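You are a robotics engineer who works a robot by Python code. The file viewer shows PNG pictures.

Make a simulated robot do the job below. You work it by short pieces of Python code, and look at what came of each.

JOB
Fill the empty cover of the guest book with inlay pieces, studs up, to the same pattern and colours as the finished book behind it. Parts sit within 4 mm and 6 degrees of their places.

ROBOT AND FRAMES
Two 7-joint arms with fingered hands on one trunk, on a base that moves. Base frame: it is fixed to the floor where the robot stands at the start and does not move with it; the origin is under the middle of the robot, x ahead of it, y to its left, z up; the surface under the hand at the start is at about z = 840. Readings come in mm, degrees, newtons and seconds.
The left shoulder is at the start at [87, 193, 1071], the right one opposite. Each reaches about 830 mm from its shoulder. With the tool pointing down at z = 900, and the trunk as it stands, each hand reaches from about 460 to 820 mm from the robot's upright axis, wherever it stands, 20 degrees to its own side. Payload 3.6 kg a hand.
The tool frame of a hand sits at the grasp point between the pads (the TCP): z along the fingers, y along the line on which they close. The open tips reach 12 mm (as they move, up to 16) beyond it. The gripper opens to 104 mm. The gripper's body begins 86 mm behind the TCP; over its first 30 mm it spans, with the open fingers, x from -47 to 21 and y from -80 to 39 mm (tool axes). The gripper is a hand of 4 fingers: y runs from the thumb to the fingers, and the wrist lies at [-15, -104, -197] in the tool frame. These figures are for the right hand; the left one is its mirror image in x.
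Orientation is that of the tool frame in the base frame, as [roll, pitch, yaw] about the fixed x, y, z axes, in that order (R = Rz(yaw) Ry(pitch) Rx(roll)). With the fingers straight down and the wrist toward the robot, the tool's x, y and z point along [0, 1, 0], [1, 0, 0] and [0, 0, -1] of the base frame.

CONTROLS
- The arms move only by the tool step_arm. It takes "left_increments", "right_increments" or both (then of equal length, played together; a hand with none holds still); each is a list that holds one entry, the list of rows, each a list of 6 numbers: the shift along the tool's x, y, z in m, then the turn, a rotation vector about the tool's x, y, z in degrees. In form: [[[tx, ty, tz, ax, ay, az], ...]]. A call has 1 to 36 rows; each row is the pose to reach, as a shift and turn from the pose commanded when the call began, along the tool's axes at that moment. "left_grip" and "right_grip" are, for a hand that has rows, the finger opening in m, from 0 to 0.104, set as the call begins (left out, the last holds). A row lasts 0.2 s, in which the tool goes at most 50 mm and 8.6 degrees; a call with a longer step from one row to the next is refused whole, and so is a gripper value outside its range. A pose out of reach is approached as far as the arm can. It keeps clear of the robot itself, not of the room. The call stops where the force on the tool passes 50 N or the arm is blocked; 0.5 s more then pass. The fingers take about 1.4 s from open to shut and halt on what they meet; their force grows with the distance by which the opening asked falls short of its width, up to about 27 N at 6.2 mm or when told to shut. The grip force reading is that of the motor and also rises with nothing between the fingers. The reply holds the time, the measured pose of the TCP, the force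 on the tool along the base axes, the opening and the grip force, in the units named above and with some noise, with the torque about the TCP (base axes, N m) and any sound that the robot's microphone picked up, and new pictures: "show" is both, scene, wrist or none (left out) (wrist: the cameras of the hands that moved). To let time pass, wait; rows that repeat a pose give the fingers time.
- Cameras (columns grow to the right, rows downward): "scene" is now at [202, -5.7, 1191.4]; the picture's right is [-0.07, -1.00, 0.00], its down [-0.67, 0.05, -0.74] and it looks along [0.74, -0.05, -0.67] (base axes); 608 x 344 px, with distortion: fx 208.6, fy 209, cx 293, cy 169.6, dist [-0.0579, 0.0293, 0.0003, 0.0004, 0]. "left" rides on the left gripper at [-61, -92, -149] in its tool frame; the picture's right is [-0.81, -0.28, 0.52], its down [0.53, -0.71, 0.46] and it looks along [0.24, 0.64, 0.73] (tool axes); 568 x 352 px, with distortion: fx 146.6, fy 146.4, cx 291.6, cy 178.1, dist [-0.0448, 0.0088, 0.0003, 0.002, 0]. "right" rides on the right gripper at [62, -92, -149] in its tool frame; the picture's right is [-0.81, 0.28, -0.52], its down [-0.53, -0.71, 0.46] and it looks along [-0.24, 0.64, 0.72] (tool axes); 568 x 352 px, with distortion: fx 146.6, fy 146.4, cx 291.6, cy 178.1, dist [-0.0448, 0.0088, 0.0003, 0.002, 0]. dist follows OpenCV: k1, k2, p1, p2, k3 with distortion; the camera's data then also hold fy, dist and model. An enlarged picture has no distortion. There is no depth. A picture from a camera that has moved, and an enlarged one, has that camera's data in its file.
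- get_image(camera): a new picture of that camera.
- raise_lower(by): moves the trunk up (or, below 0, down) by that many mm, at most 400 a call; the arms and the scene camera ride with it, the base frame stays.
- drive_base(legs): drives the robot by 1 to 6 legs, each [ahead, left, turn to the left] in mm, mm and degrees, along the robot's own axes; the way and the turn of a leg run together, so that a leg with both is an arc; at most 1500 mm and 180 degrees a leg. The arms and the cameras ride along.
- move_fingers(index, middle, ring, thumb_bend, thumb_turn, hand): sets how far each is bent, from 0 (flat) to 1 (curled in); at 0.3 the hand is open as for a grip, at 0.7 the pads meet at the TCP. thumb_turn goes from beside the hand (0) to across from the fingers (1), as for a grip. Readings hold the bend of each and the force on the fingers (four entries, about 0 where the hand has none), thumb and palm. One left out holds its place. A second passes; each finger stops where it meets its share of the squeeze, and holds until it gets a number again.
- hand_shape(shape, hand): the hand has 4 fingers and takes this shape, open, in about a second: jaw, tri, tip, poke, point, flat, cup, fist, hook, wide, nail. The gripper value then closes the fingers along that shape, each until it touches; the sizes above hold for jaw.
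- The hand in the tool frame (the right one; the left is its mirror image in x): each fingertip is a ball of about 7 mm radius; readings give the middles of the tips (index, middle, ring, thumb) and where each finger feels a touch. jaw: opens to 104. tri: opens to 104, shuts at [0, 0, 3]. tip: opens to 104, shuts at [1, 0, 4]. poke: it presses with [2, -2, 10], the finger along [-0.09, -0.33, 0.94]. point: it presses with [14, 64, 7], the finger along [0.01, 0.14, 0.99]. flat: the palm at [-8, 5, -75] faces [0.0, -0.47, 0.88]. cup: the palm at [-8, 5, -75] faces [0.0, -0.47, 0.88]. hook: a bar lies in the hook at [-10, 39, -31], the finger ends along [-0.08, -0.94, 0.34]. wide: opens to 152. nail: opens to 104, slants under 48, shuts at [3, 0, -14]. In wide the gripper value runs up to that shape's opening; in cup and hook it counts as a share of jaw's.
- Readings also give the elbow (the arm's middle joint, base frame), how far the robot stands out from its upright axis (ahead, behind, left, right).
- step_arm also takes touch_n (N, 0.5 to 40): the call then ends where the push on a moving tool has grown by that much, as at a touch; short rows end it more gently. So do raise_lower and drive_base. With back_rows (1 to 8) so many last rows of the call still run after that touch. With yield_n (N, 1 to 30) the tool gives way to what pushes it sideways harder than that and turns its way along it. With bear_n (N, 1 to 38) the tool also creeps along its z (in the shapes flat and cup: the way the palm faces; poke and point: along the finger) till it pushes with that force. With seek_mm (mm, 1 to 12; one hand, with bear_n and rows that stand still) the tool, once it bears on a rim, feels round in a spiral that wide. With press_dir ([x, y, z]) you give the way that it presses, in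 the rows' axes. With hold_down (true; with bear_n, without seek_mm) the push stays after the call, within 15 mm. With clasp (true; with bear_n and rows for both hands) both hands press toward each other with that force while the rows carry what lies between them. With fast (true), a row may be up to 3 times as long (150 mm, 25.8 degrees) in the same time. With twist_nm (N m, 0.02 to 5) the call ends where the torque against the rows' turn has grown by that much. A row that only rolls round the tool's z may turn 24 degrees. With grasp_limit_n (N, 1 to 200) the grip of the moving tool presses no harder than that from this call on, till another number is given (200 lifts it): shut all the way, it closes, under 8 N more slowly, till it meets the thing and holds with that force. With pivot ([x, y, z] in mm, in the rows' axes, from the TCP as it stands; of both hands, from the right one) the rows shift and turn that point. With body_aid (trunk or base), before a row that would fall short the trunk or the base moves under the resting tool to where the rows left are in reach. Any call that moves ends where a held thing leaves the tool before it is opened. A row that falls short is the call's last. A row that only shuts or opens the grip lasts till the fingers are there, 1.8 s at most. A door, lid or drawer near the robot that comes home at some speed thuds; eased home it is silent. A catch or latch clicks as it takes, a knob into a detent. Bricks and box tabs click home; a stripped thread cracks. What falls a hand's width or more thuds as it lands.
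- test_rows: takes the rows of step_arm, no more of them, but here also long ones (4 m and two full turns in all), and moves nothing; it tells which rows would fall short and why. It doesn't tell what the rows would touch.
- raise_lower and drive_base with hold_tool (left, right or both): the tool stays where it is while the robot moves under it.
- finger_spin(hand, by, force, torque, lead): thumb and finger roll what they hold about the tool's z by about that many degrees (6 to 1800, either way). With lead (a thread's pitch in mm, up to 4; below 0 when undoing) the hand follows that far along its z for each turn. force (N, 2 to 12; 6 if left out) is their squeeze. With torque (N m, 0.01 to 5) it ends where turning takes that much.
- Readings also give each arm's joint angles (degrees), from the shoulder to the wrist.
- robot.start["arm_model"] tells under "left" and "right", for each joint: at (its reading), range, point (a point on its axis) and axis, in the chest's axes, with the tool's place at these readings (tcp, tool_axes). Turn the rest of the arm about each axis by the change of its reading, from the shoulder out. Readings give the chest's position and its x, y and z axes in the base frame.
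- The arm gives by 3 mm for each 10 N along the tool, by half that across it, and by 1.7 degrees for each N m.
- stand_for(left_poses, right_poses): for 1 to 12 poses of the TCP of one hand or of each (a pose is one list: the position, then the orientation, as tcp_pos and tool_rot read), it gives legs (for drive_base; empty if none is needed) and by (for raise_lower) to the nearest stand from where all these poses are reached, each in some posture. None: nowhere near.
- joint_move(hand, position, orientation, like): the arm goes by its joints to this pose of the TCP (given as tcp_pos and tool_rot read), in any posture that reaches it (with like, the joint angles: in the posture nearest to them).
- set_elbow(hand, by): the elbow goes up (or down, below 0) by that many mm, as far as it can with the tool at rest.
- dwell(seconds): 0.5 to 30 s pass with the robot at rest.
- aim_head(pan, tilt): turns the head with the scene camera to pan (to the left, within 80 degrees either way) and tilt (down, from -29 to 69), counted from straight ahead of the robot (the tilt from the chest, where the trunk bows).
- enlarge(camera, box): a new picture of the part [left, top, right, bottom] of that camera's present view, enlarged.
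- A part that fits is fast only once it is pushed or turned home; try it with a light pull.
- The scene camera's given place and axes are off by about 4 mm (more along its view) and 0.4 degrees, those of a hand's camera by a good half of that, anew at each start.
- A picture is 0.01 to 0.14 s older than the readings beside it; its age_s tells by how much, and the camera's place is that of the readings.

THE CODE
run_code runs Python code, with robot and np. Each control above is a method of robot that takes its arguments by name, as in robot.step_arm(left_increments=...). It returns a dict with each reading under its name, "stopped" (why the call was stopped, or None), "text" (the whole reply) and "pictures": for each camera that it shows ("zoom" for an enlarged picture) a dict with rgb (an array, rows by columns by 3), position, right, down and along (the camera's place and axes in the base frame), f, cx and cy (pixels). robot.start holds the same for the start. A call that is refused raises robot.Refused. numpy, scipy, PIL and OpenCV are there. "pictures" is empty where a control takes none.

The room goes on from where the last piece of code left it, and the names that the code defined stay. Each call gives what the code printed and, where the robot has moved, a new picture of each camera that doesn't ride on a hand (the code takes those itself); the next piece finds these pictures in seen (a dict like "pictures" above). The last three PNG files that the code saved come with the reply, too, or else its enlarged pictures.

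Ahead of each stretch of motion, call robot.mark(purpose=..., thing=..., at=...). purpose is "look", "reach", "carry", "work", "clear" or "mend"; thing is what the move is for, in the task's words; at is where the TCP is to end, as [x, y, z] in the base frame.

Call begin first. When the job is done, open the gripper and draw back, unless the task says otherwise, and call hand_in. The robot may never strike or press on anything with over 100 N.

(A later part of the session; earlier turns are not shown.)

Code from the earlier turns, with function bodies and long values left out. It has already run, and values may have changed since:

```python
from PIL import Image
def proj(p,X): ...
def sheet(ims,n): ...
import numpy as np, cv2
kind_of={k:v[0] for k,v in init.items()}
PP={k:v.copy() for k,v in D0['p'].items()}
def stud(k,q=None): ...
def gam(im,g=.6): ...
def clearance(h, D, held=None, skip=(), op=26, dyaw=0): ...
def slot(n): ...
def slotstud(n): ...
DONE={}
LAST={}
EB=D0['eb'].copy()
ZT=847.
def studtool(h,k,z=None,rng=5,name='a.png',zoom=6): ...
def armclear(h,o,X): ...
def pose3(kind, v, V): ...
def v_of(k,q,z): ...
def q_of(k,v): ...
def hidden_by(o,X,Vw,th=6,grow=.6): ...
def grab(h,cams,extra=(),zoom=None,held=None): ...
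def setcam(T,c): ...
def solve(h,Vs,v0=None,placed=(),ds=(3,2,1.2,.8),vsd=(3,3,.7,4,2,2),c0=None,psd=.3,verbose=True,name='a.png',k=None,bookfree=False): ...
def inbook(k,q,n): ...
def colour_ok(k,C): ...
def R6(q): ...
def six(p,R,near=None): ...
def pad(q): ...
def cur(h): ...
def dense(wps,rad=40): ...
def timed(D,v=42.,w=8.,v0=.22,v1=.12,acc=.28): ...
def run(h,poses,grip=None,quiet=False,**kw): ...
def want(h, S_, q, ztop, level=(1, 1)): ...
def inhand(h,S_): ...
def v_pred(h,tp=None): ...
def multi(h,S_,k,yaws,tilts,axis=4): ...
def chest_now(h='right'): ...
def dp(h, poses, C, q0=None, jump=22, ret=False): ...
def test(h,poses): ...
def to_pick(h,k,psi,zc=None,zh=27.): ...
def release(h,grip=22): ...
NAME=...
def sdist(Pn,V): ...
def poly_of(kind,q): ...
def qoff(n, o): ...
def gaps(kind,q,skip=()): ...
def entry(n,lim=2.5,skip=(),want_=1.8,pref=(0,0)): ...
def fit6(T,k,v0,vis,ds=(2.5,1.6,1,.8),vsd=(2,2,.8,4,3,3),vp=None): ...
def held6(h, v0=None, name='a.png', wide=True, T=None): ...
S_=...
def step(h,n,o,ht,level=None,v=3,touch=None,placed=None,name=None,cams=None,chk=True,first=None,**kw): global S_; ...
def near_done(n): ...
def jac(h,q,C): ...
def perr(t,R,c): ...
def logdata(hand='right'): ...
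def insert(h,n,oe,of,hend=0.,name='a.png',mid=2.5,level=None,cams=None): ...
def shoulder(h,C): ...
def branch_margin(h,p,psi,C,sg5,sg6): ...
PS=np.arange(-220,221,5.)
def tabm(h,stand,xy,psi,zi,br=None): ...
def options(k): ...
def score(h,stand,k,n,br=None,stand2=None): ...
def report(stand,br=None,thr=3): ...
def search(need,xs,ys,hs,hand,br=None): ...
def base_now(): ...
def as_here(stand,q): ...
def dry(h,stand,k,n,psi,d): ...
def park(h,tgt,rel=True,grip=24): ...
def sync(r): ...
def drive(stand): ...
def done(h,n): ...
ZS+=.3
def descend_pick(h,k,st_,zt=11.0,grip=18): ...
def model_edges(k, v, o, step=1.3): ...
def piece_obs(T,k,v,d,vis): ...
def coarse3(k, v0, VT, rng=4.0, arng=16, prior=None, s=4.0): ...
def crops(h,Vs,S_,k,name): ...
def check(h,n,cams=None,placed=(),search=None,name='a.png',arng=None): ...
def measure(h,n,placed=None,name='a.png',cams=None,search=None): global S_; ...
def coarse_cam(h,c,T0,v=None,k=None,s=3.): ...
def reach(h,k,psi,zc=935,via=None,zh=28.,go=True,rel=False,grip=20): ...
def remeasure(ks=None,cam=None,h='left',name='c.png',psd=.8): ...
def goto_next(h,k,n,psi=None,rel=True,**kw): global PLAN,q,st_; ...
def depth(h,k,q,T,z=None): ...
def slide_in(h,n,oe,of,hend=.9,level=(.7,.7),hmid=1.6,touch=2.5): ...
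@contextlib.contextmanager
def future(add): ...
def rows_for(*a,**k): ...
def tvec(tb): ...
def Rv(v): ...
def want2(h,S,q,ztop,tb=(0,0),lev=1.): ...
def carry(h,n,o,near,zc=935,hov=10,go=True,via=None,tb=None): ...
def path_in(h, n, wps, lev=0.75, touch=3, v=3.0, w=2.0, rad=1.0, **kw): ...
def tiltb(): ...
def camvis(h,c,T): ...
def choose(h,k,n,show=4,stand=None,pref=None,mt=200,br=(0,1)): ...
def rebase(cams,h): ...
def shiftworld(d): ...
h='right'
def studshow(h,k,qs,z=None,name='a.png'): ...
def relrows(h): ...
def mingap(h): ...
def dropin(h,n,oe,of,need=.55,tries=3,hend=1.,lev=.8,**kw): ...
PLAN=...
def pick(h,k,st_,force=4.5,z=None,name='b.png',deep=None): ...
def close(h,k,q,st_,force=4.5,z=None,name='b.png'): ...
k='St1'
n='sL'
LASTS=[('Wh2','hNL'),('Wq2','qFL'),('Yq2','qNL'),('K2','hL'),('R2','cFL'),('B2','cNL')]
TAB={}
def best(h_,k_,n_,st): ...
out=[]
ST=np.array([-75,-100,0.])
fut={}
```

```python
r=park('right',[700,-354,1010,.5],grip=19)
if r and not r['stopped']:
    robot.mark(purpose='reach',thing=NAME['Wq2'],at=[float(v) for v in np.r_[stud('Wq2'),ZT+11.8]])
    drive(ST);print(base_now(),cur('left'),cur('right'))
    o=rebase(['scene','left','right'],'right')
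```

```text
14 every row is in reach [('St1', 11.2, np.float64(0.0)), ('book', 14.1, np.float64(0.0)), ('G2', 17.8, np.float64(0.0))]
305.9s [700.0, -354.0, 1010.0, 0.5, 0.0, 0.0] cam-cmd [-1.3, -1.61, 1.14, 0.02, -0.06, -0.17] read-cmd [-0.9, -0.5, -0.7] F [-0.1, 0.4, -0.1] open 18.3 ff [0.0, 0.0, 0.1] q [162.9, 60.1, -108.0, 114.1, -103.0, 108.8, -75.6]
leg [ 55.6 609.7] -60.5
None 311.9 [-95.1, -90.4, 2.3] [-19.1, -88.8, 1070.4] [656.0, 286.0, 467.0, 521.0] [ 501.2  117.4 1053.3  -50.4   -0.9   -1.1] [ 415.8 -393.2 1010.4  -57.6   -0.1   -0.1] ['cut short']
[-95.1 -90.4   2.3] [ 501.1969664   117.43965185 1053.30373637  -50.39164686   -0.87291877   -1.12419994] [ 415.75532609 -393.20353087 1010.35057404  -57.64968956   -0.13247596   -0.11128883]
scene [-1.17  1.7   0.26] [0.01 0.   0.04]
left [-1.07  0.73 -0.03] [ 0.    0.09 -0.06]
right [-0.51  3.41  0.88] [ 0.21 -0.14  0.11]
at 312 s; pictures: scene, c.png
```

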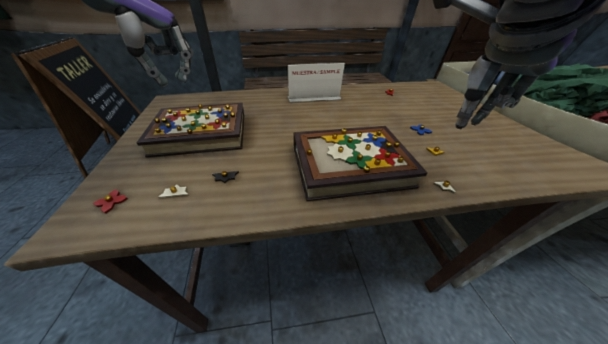

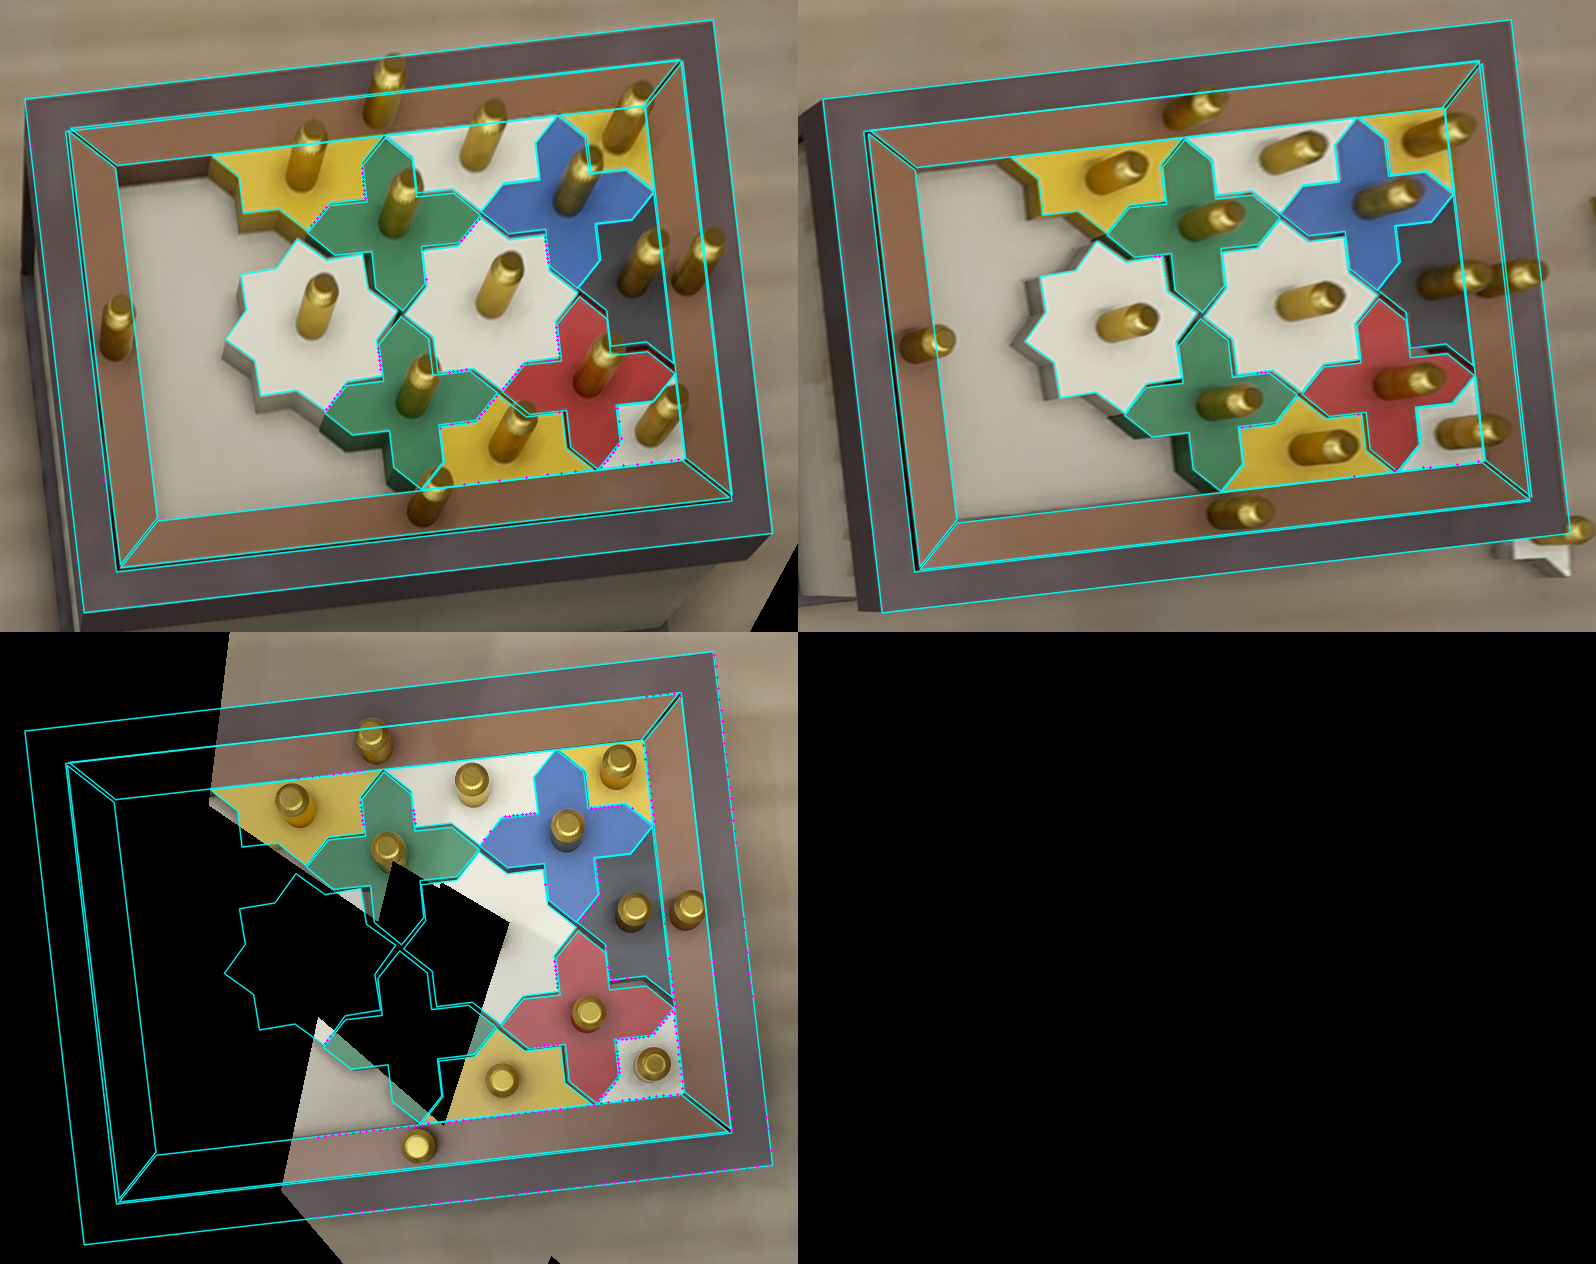

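```python
shiftworld(np.array([-1.,1.6]));S=remeasure(h='right',cam=['scene','left'])
p=robot.get_image(camera='scene')['pictures']['scene'];ims=[]
for X in([644.4,169.7,891],[EB[0],EB[1],891]):
    uv=proj(p,np.array([X],float))[0];z=robot.enlarge(camera='scene',box=[int(uv[0]-70),int(uv[1]-40),int(uv[0]+70),int(uv[1]+40)])['pictures']['zoom']['rgb'];ims.append(cv2.resize(gam(z,.75),(790,448)))
Image.fromarray(sheet(ims,2)).save('a.png')
for k_ in('Wh2','K2','R2'):
    LAST['left']=(LAST['left'][0],robot.get_image(camera='left')['pictures']['left']) if False else LAST['left']
    try: q,ob,T,st_=studtool('left',k_,rng=6,name=None)
    except Exception as e: print(k_,e)
for k_ in('Wq2','Yq2','B2'):
    try: q,ob,T,st_=studtool('right',k_,rng=6,name=None)
    except Exception as e: print(k_,e)
```

```text
placed: far [0.4, -0.3, -0.2]; right [0.0, -0.7, -0.0]; near [-0.2, -0.0, 0.1]; qFR [0.8, -1.0, -0.3]; qNR [-0.6, -0.9, 0.1]; cFR [1.4, -1.0, -0.1]; hFR [1.0, -1.5, 0.0]; hNR [-0.8, -0.1, 0.0]; hR [1.7, -0.8, 0.4] fit 83/161; left [0.3, -0.3, 0.3]; cNR [-0.7, -1.2, -0.5]; sR [-0.4, -1.3, 0.6]; cFM [-0.0, -2.0, -0.8] moved [-0.4, -0.3, 0.2]; cNM [-0.8, -0.4, 0.3]; hFL [1.0, -2.1, -0.0]; sL [-0.5, 0.3, 2.9] moved [-0.6, 0.3, 3.0]
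Wh2 [401.03 154.85   6.07] d [ 0.29 -0.94 -0.07] stud in tool [-44.59 -91.14 203.96] frac 1.00 n 123 mean -0.01
K2 [469.72  57.59 187.97] d [-0.16 -1.19  0.43] stud in tool [-73.57  14.85 206.38] frac 0.73 n 90 mean -0.10
R2 [391.16 283.22  13.33] d [ 0.35 -0.81 -0.  ] stud in tool [  19.82 -202.82  201.6 ] frac 0.14 n 22 mean -0.01
Wq2 [ 426.3  -446.69  137.75] d [0.82 1.64 0.09] stud in tool [-24.18  34.33 163.49] frac 1.00 n 78 mean -0.05
Yq2 [ 525.8  -475.7   333.81] d [ 1.    1.6  -0.03] stud in tool [ 57.42 142.25 163.85] frac 1.00 n 75 mean -0.04
B2 [ 651.05 -497.49   62.03] d [1.27 1.85 0.16] stud in tool [142.91 213.52 164.09] frac 0.89 n 131 mean -0.06
at 312 s; pictures: c.png, a.png
```

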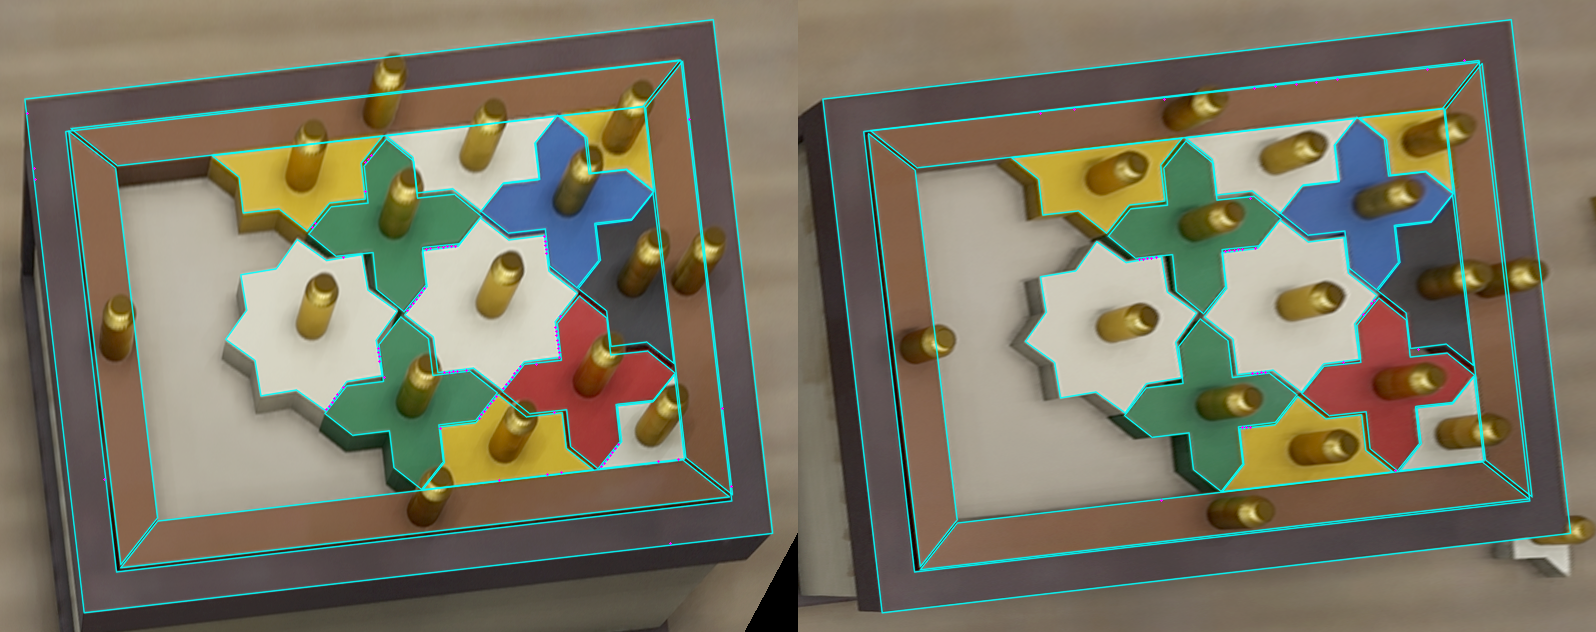

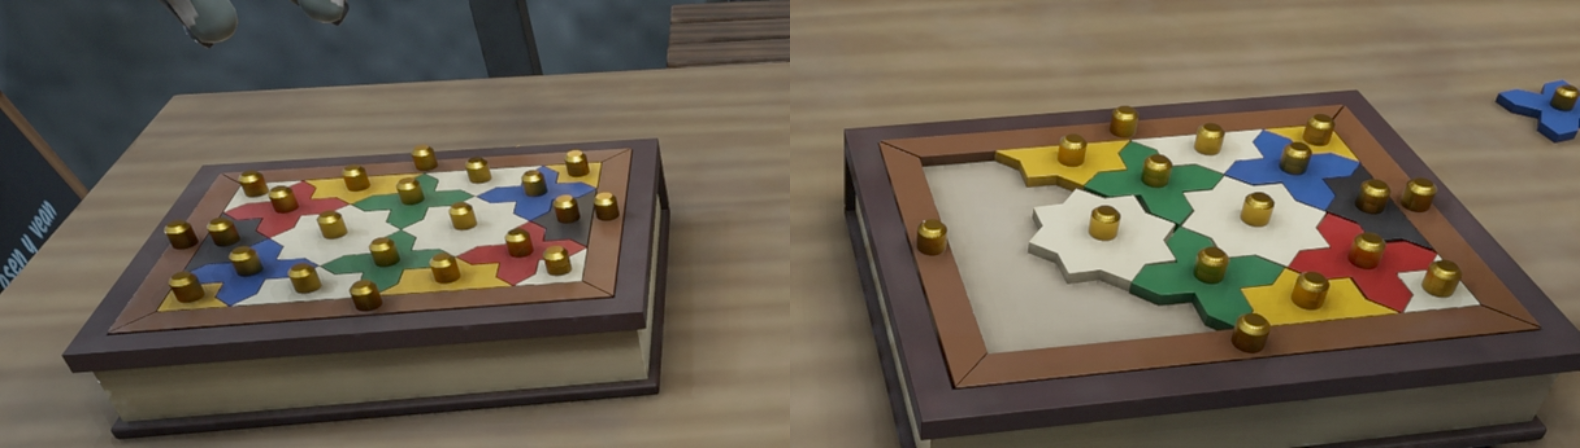

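```python
h='right';k='Wq2';n='qFL';CAMS=['right','scene','left']
for o in[(-2.5,-2,0),(-3,-2.5,0),(-3.5,-2.5,0),(-2,-2,0),(1.,.3,0)]: print(o,{a:round(float(b),2) for a,b in gaps('quarter',qoff(n,o)).items()})
a,d=choose(h,k,n,show=3);print(dry(h,base_now(),k,n,a,d))
ok=goto_next(h,k,n,rel=False,zc=945);print(ok,PLAN)
```

```text
(-2.5, -2, 0) {'wall': 18.92, 'L2': 3.64, 'S1': 2.43, 'Yh2': 3.58}
(-3, -2.5, 0) {'wall': 19.42, 'L2': 4.14, 'S1': 2.93, 'Yh2': 3.58}
(-3.5, -2.5, 0) {'wall': 19.42, 'L2': 4.64, 'S1': 2.93, 'Yh2': 3.94}
(-2, -2, 0) {'wall': 18.92, 'L2': 3.14, 'S1': 2.43, 'Yh2': 3.23}
(1.0, 0.3, 0) {'wall': 15.92, 'L2': 0.15, 'S1': 0.15, 'Yh2': 3.82}
   Wq2 qFL score 50.2 psi -60 turn 94 margin 18 ('book', 15.0) ('S1', 28.4)
   Wq2 qFL score 46.8 psi -65 turn 94 margin 23 ('book', 11.8) ('S1', 26.2)
   Wq2 qFL score 45.5 psi -55 turn 94 margin 10 ('book', 18.4) ('S1', 30.6)
every row is in reach
   Wq2 qFL score 50.2 psi -60 turn 94 margin 18 ('book', 15.0) ('S1', 28.4)
   Wq2 qFL score 46.8 psi -65 turn 94 margin 23 ('book', 11.8) ('S1', 26.2)
   Wq2 qFL score 45.5 psi -55 turn 94 margin 10 ('book', 18.4) ('S1', 30.6)
reach Wq2 7 rows [('book', 23.3), ('Wq1', 66.8), ('Yq2', 92.8)] every row is in reach
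313.7s [413.2, -437.1, 875.0, -60.0, 0.0, 0.0] cam-cmd [0.53, -0.7, -0.04, -0.0, -0.11, -0.0] read-cmd [1.1, -0.3, -1.4] F [-0.8, -0.2, -0.2] open 18.7 ff [0.0, 0.0, 0.0] q [145.8, 69.9, -112.0, 119.8, -119.6, 97.9, -70.0]
Wq2 [ 427.66 -447.2   137.82] d [2.19 1.13 0.16] stud in tool [ 2.32 -0.79 27.96] frac 1.00 n 47 mean 0.04
  placed: far [0.3, -0.4, -0.2]; right [0.0, -0.8, -0.0]; near [-0.2, -0.0, 0.1]; qFR [0.8, -1.1, -0.4]; qNR [-0.6, -0.9, 0.1]; cFR [1.5, -1.1, -0.1]; hFR [1.0, -1.5, 0.0]; hNR [-0.7, -0.1, 0.1]; hR [1.7, -0.9, 0.5] fit 89/162; left [0.4, -0.3, 0.3]; cNR [-0.9, -1.3, -0.1]; sR [-0.4, -1.3, 0.6]; cFM [0.0, -2.1, -0.7]; cNM [-0.8, -0.5, 0.2]; hFL [1.0, -2.1, -0.0]; sL [-0.5, 0.3, 2.9]
True ('Wq2', 'qFL', np.float64(-60.0), 94)
at 314 s; pictures: scene, b.png, c.png
```

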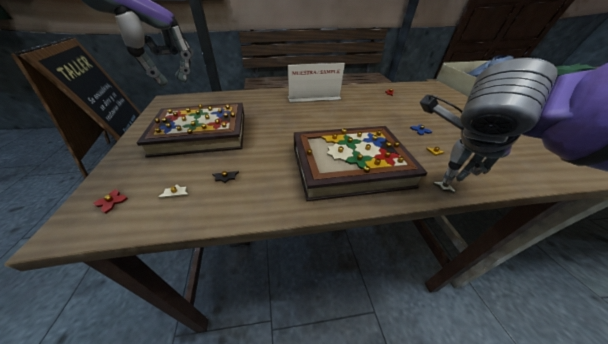

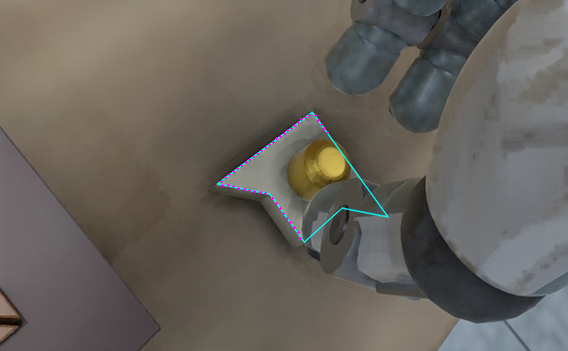

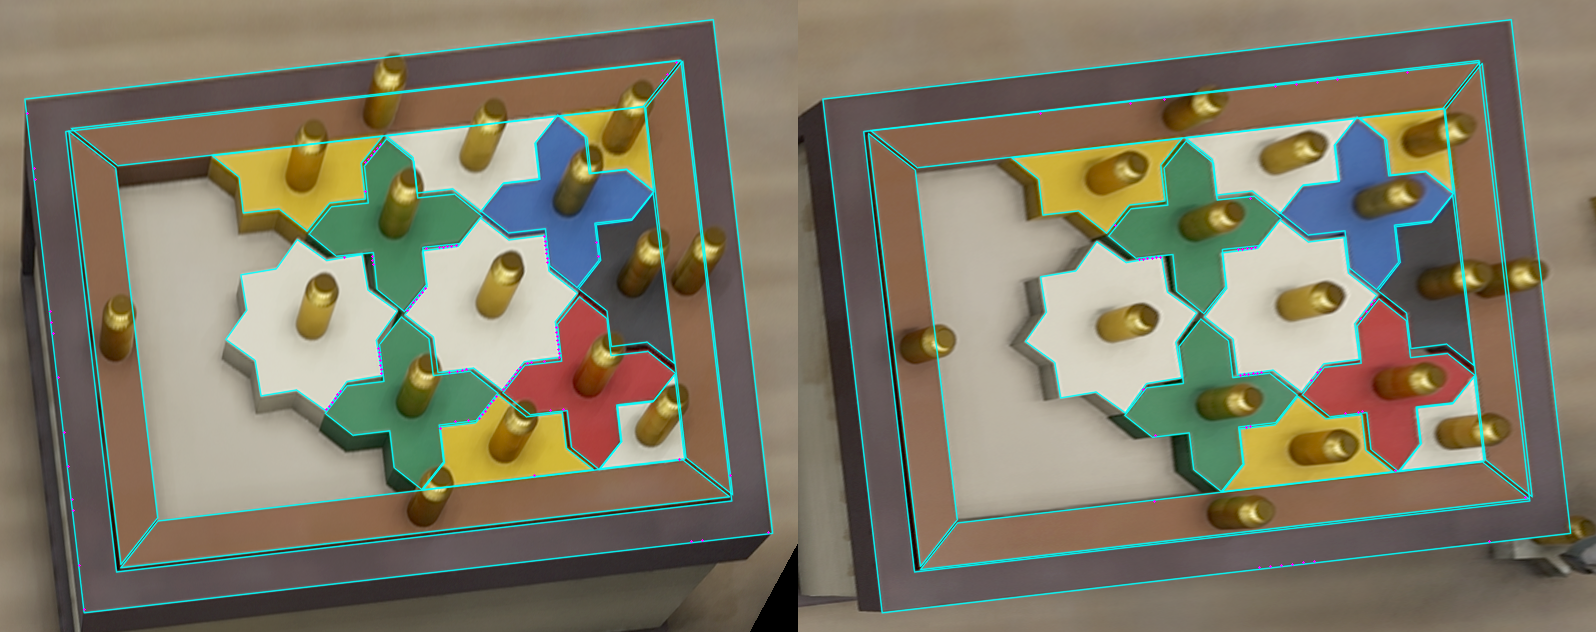

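```python
r=pick(h,k,st_)
if r:
    o_=np.array([-3.2,-2.,0]);r=carry(h,n,o_,PLAN[2]+PLAN[3],zc=938,hov=10.5)
    if r: measure(h,n,search=True);print(tiltb())
```

```text
315.0s [414.1, -434.7, 859.1, -60.0, -0.0, -0.0] cam-cmd [0.6, -0.05, 0.83, -0.02, -0.07, 0.09] read-cmd [0.9, -0.1, -0.1] F [-0.2, -0.5, 0.3] open 17.6 ff [0.0, 0.0, 0.1] q [143.8, 69.2, -112.6, 119.7, -121.0, 96.6, -68.3]
Wq2 [ 427.47 -447.41  137.76] d [-0.19 -0.21 -0.06] stud in tool [-0.31  1.58 12.95] frac 1.00 n 32 mean 0.04
  z cam 13.0 read 12.3 vision 12.7 (11) -> 12.7
315.5s [414.1, -434.7, 858.1, -60.0, -0.0, -0.0] cam-cmd [1.95, -0.06, 0.57, -0.01, -0.04, 0.04] read-cmd [1.3, 1.1, -1.8] F [-0.2, -0.5, -0.3] open 17.6 ff [0.0, 0.0, 0.1] q [143.6, 69.2, -112.7, 119.7, -121.1, 96.5, -68.2]
Wq2 [ 428.92 -447.21  137.84] d [1.44 0.2  0.08] stud in tool [-0.16  1.45 11.68] frac 1.00 n 30 mean 0.02
316.8s [414.1, -434.7, 858.1, -60.0, -0.0, -0.0] cam-cmd [2.17, 0.19, 1.45, -0.04, -0.14, -0.07] read-cmd [0.9, 0.4, -0.5] F [-1.0, 1.1, 1.0] open 6.2 ff [1.7, 3.3, 4.3] q [143.7, 69.2, -112.6, 119.7, -121.1, 96.6, -68.2] | right_mean force: [0.01, 0.03, 0.8] | right_touch: [[3.4, 3.3, 4.9], [-4.1, 9.6, 12.0], None, [-3.5, -13.8, 9.0]]
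held Wq2 [-0.19  1.09 11.8 ] -162.12
  in hand Wq2 [-0.15 -0.66 11.77] dyaw -164.25 normal in tool [0.2 0.2] fit 21/24
carry Wq2 qFL [ 529.  -151.6  913.5   35.8    0.     0. ] 21 rows {'hand': [('book', 11.6), ('St2', 25.2), ('R1', 25.4)], 'piece': [('book', 5.0), ('R1', 18.6), ('Wq1', 18.6)]} every row is in reach
321.5s [529.0, -151.6, 913.5, 35.8, 0.0, 0.0] cam-cmd [1.24, 0.5, 0.21, -0.12, -0.13, 0.17] read-cmd [0.8, 1.5, -1.1] F [0.5, 0.1, 0.2] open 7.1 ff [0.6, 2.1, 2.2] q [138.3, 39.1, -99.3, 92.8, -94.0, 54.3, -155.8] | right_touch: [[1.5, 3.4, 3.0], [-5.2, 6.5, 3.8], None, [-2.9, -5.2, 3.2]]
  fit right 14/14 scene 50/62 left 26/39 sd [0.42, 0.18, 0.33, 0.67, 1.04, 1.07] in tool [-3.09, 0.15, 11.36] -161.38 tcp-cmd [0.84, 0.14, -1.24]
  => off [ 0.22 -3.77  2.74] height 9.48 tilt [-0.87  1.87]
  gaps {'L2': 0.0, 'S1': 3.78, 'Yh2': 0.35} neighbours moved {}
[-0.65  1.96]
at 322 s; pictures: scene, b.png, a.png
```

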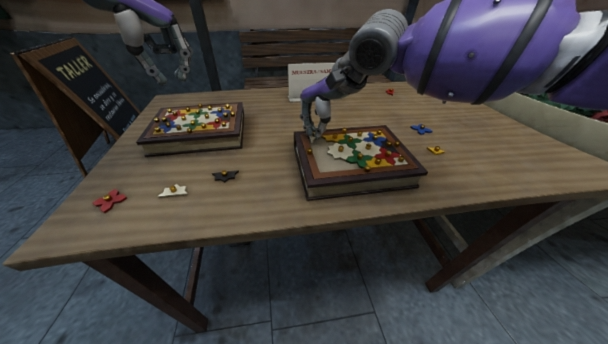

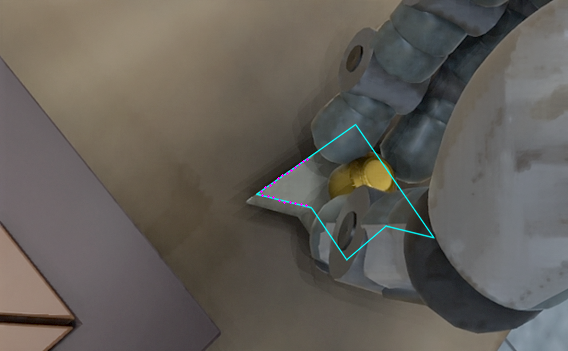

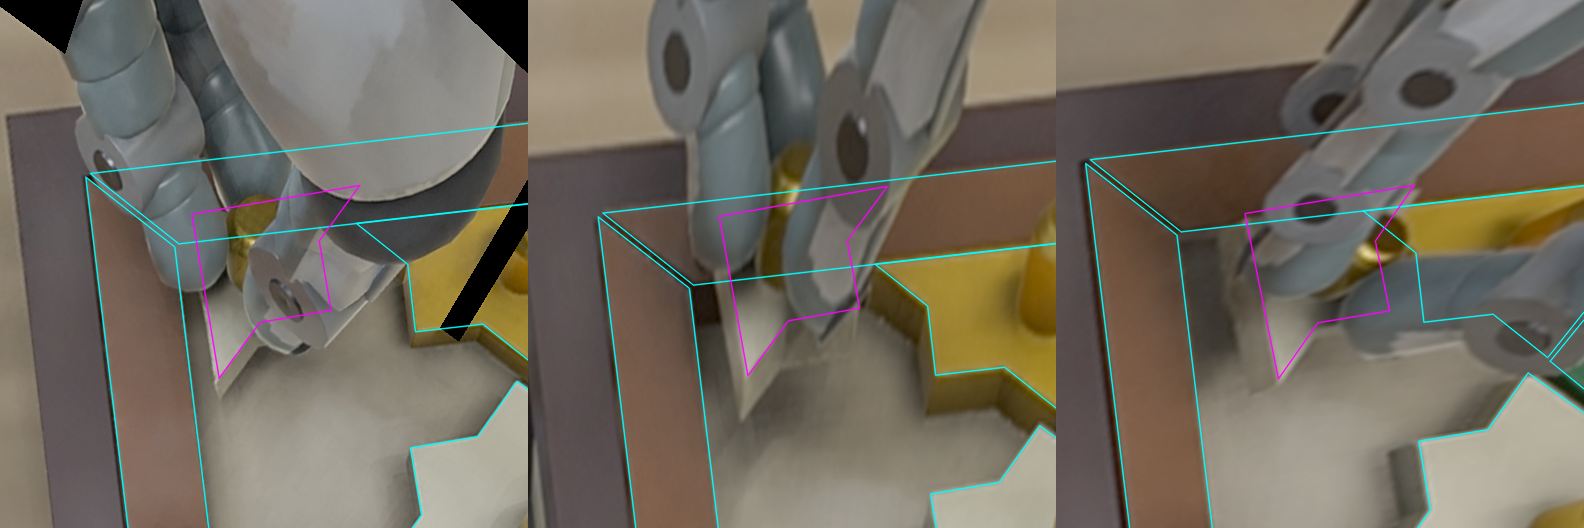

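```python
path_in(h,n,[(-2.8,-2.3,.5,8.2),(-2.8,-2.2,0,3.2),(-.5,-.8,0,2.),(1.1,.9,0,1.1)],lev=.4,v=2.6,touch=3);print(tiltb())
```

```text
move [0.3, 4.78, -8.4, -2.74, 0.26, -0.79] 7 rows
323.3s [529.8, -146.4, 904.9, 33.1, 0.2, -0.7] cam-cmd [-2.19, -0.68, 0.74, 0.23, 0.11, -0.04] read-cmd [-0.3, -0.2, 0.0] F [-0.3, -1.1, 0.2] open 7.2 ff [0.5, 1.9, 2.6] q [138.1, 38.9, -101.1, 94.7, -98.2, 52.5, -149.6] | right_touch: [[2.2, 3.3, 3.9], [-5.9, 5.7, 3.5], None, [-3.1, -5.7, 4.2]]
  fit right 6/6 scene 18/21 left 18/19 sd [0.46, 0.4, 0.45, 1.52, 2.21, 1.59] in tool [-2.54, -0.66, 11.16] -161.48 tcp-cmd [-0.07, -0.19, -0.15]
  => off [-0.73  0.85  0.26] height 2.38 tilt [-0.05  1.16]
  gaps {'L2': 1.79, 'S1': -0.35, 'Yh2': 4.74} neighbours moved {'S1': [0.1, 0.6, -0.2]}
[0.08 1.16]
at 323 s; pictures: scene, a.png
```

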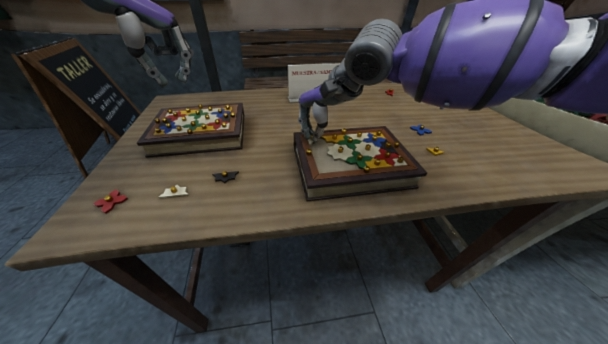

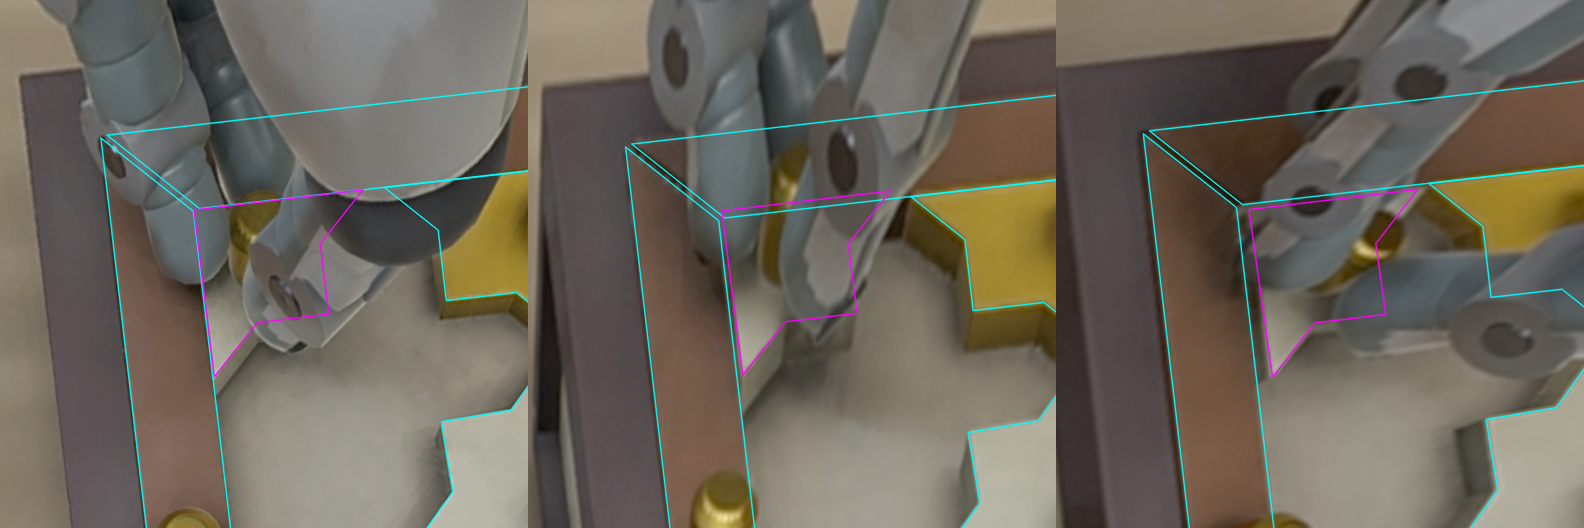

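```python
path_in(h,n,[(1.2,1.1,0,1.0)],lev=0,v=2,touch=3.5)
if abs(S_['off'][:2]).max()<2.4 and S_['v'][2]-ZS<2.3:
    done(h,n);PP['S1']=S_['p']['S1'].copy();r=park(h,[490,-405,1030,20],grip=20)
    S=remeasure(h='left',cam=['scene','left','right'])
    h='left';CAMS=['left','scene','right'];k='Wh2';n='hNL';a,d=choose(h,k,n,show=4)
    for a in(-5,-55,-115): print(a,dry(h,base_now(),k,n,a,0)[:100],[[x[:2] for x in clearance(h,[np.r_[stud(k,qoff(n,o)),ZS+12.5,a]],op=op_)['hand'] if x[0]!='book'][0] for o,op_ in[((1.5,17,0),4),((-1,0,0),16)]])
```

```text
move [1.9, 0.48, -1.38, -0.26, -0.01, -0.0] 3 rows
324.2s [531.7, -145.9, 903.5, 32.8, 0.2, -0.7] cam-cmd [-0.33, -0.21, 0.09, -0.02, 0.22, -0.03] read-cmd [1.0, -0.1, 0.3] F [-1.3, -1.8, 1.0] open 7.2 ff [0.4, 1.7, 3.2] q [137.9, 38.5, -101.2, 94.2, -98.6, 52.4, -149.1] | right_touch: [[1.2, 3.1, 3.1], [-6.4, 5.7, 5.0], None, [-2.4, -7.0, 3.9]]
  fit right 6/6 scene 17/22 left 20/23 sd [0.38, 0.28, 0.43, 0.93, 2.01, 1.58] in tool [-2.6, -1.44, 10.87] -161.98 tcp-cmd [0.57, -0.25, -0.5]
  => off [ 1.14  0.56 -0.77] height 0.93 tilt [-0.02  1.59]
  gaps {'L2': -0.03, 'S1': -0.41, 'Yh2': 3.95} neighbours moved {'S1': [0.1, 0.6, -0.2]}
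14 every row is in reach [('Wq2', 10.4, np.float64(0.0)), ('book', 14.7, np.float64(0.0)), ('S1', 30.9, np.float64(0.0))]
328.3s [490.0, -405.0, 1030.0, 20.0, 0.0, 0.0] cam-cmd [1.51, 0.18, -1.22, 0.06, 0.22, -0.15] read-cmd [0.8, -0.3, -3.3] F [0.4, 0.5, 0.6] open 19.4 ff [0.1, 0.1, 0.1] q [147.3, 67.9, -88.0, 91.2, -85.4, 75.4, -172.6]
  placed: far [0.4, -0.4, -0.1]; right [-0.0, -0.7, 0.0]; near [-0.3, 0.0, 0.0]; qFR [1.0, -1.0, -0.2]; qNR [-0.6, -1.0, 0.1]; cFR [1.5, -0.9, 0.2]; hFR [1.0, -1.5, 0.0]; hNR [-0.7, -0.2, 0.1]; hR [1.9, -0.7, 0.1]; left [0.7, 0.4, -0.1]; cNR [-0.8, -1.2, -0.5]; sR [-0.4, -1.4, 0.7]; cFM [0.4, -2.0, -0.9] moved [0.4, 0.2, -0.2]; cNM [-0.8, -0.3, 0.1]; hFL [1.0, -2.1, -0.0]; sL [-0.5, 0.3, 2.9]; qFL [1.1, 0.8, -0.1]
   Wh2 hNL score 56.6 psi -5 turn 0 margin 17 ('K2', 75.0) ('G2', 7.9)
   Wh2 hNL score 56.4 psi -10 turn 0 margin 18 ('K2', 72.3) ('G2', 6.6)
   Wh2 hNL score 55.7 psi 0 turn 0 margin 16 ('K2', 77.9) ('G2', 9.4)
   Wh2 hNL score 54.7 psi 5 turn 0 margin 16 ('K2', 80.9) ('G2', 11.0)
-5 every row is in reach [('St1', 17.3), ('G2', 8.0)]
-55 every row is in reach [('G2', 16.8), ('G2', 5.6)]
-115 every row is in reach [('L1', 17.7), ('L1', 5.7)]
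at 328 s; pictures: scene, a.png, c.png
```

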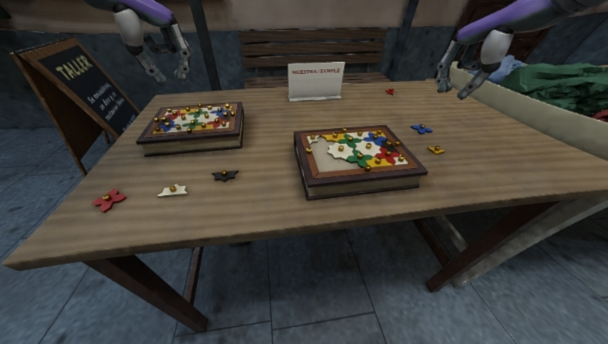

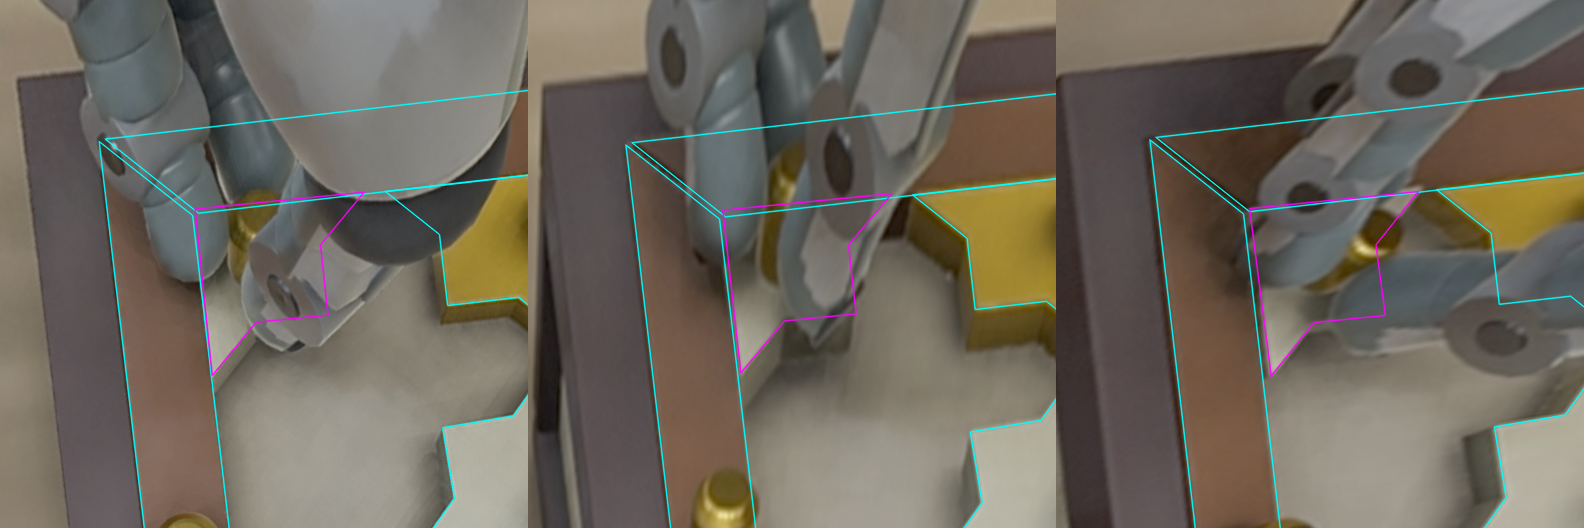

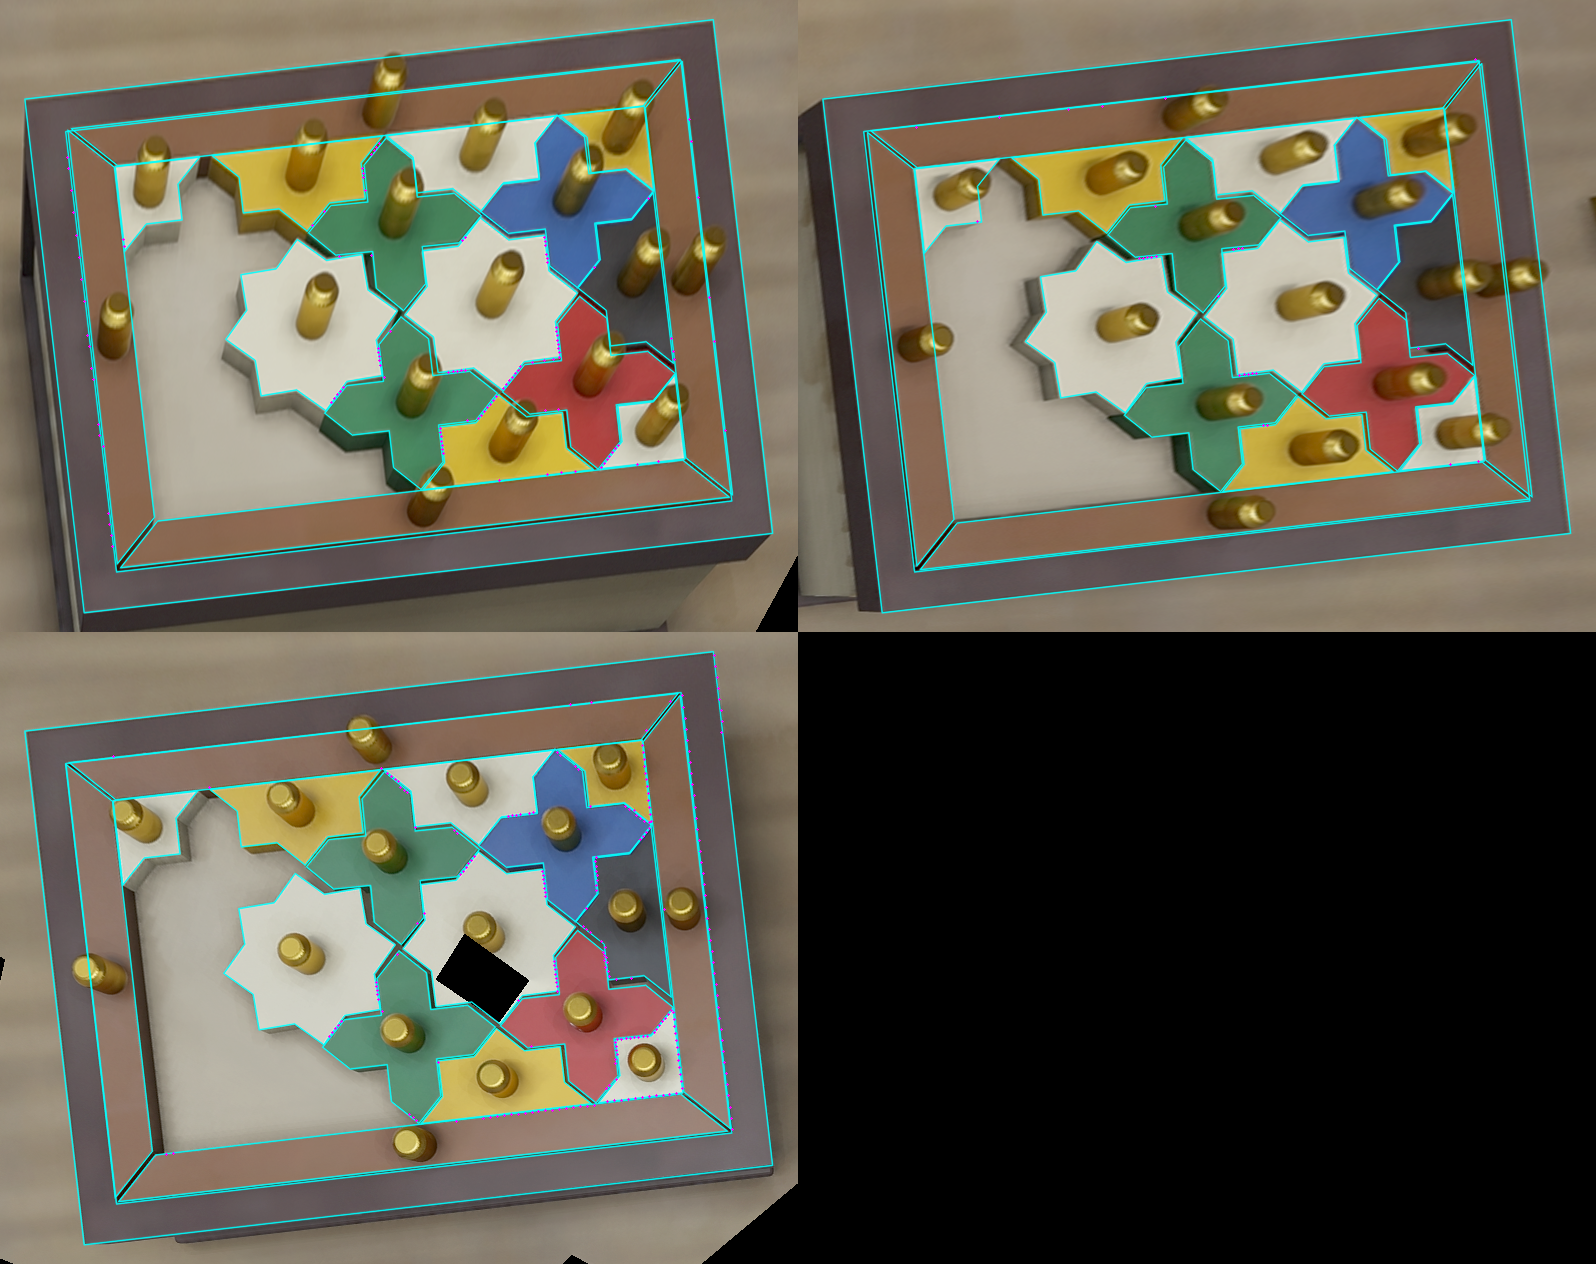

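```python
ok=goto_next(h,k,n,psi=-57,rel=False,zc=945);PLAN=(k,n,-57,0);print(ok,PLAN)
for o in[(1.5,17,0),(1.5,18,0),(-.6,14,0),(-.9,8,0),(-1.2,-.6,0)]: print(o,{a:round(float(b),2) for a,b in gaps('half',qoff(n,o)).items()})
```

```text
Wh2 hNL score 56.6 psi -5 turn 0 margin 17 ('K2', 75.0) ('G2', 7.9)
   Wh2 hNL score 56.4 psi -10 turn 0 margin 18 ('K2', 72.3) ('G2', 6.6)
   Wh2 hNL score 55.7 psi 0 turn 0 margin 16 ('K2', 77.9) ('G2', 9.4)
reach Wh2 9 rows [('K2', 64.5), ('R2', 85.5), ('sample', 93.4)] every row is in reach
330.4s [412.5, 157.1, 875.0, -57.0, 0.0, 0.0] cam-cmd [-1.39, 0.88, -1.76, 0.07, -0.15, -0.1] read-cmd [-0.6, 1.3, -1.4] F [-0.7, 0.4, -0.8] open 18.5 ff [0.0, 0.0, 0.0] q [133.5, 69.4, -98.5, 106.2, 109.4, -55.0, -28.2]
Wh2 [400.73 155.28   6.05] d [-0.01 -0.51 -0.09] stud in tool [ 0.38  1.85 26.24] frac 1.00 n 79 mean -0.03
  placed: far [0.6, -0.4, -0.0]; right [0.0, -0.6, 0.1]; near [-0.3, 0.1, 0.0]; qFR [1.0, -1.0, -0.3]; qNR [-0.6, -0.9, 0.1]; cFR [1.5, -0.8, 0.2]; hFR [1.1, -1.5, -0.0]; hNR [-0.7, -0.1, 0.1]; hR [1.9, -0.7, 0.1]; left [0.8, 0.6, -0.1]; cNR [-0.7, -1.0, -0.7]; sR [-0.3, -1.3, 0.6]; cFM [0.5, -1.8, -1.0]; cNM [-0.7, -0.2, 0.0]; hFL [1.1, -2.0, 0.0]; sL [-0.5, 0.4, 2.9]; qFL [1.1, 0.9, 0.0]
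True ('Wh2', 'hNL', -57, 0)
(1.5, 17, 0) {'wall': 18.42, 'L1': 2.36, 'G2': 1.96, 'St1': 7.23}
(1.5, 18, 0) {'wall': 18.42, 'L1': 2.36, 'G2': 2.67, 'St1': 7.17}
(-0.6, 14, 0) {'wall': 16.32, 'L1': 0.26, 'G2': 1.33}
(-0.9, 8, 0) {'wall': 16.02, 'L1': -0.04, 'G2': 0.78, 'St1': 7.17}
(-1.2, -0.6, 0) {'wall': 15.72, 'L1': -0.35, 'Yh1': 1.06, 'G2': 0.22, 'St1': 1.74}
at 330 s; pictures: scene, b.png, c.png
```

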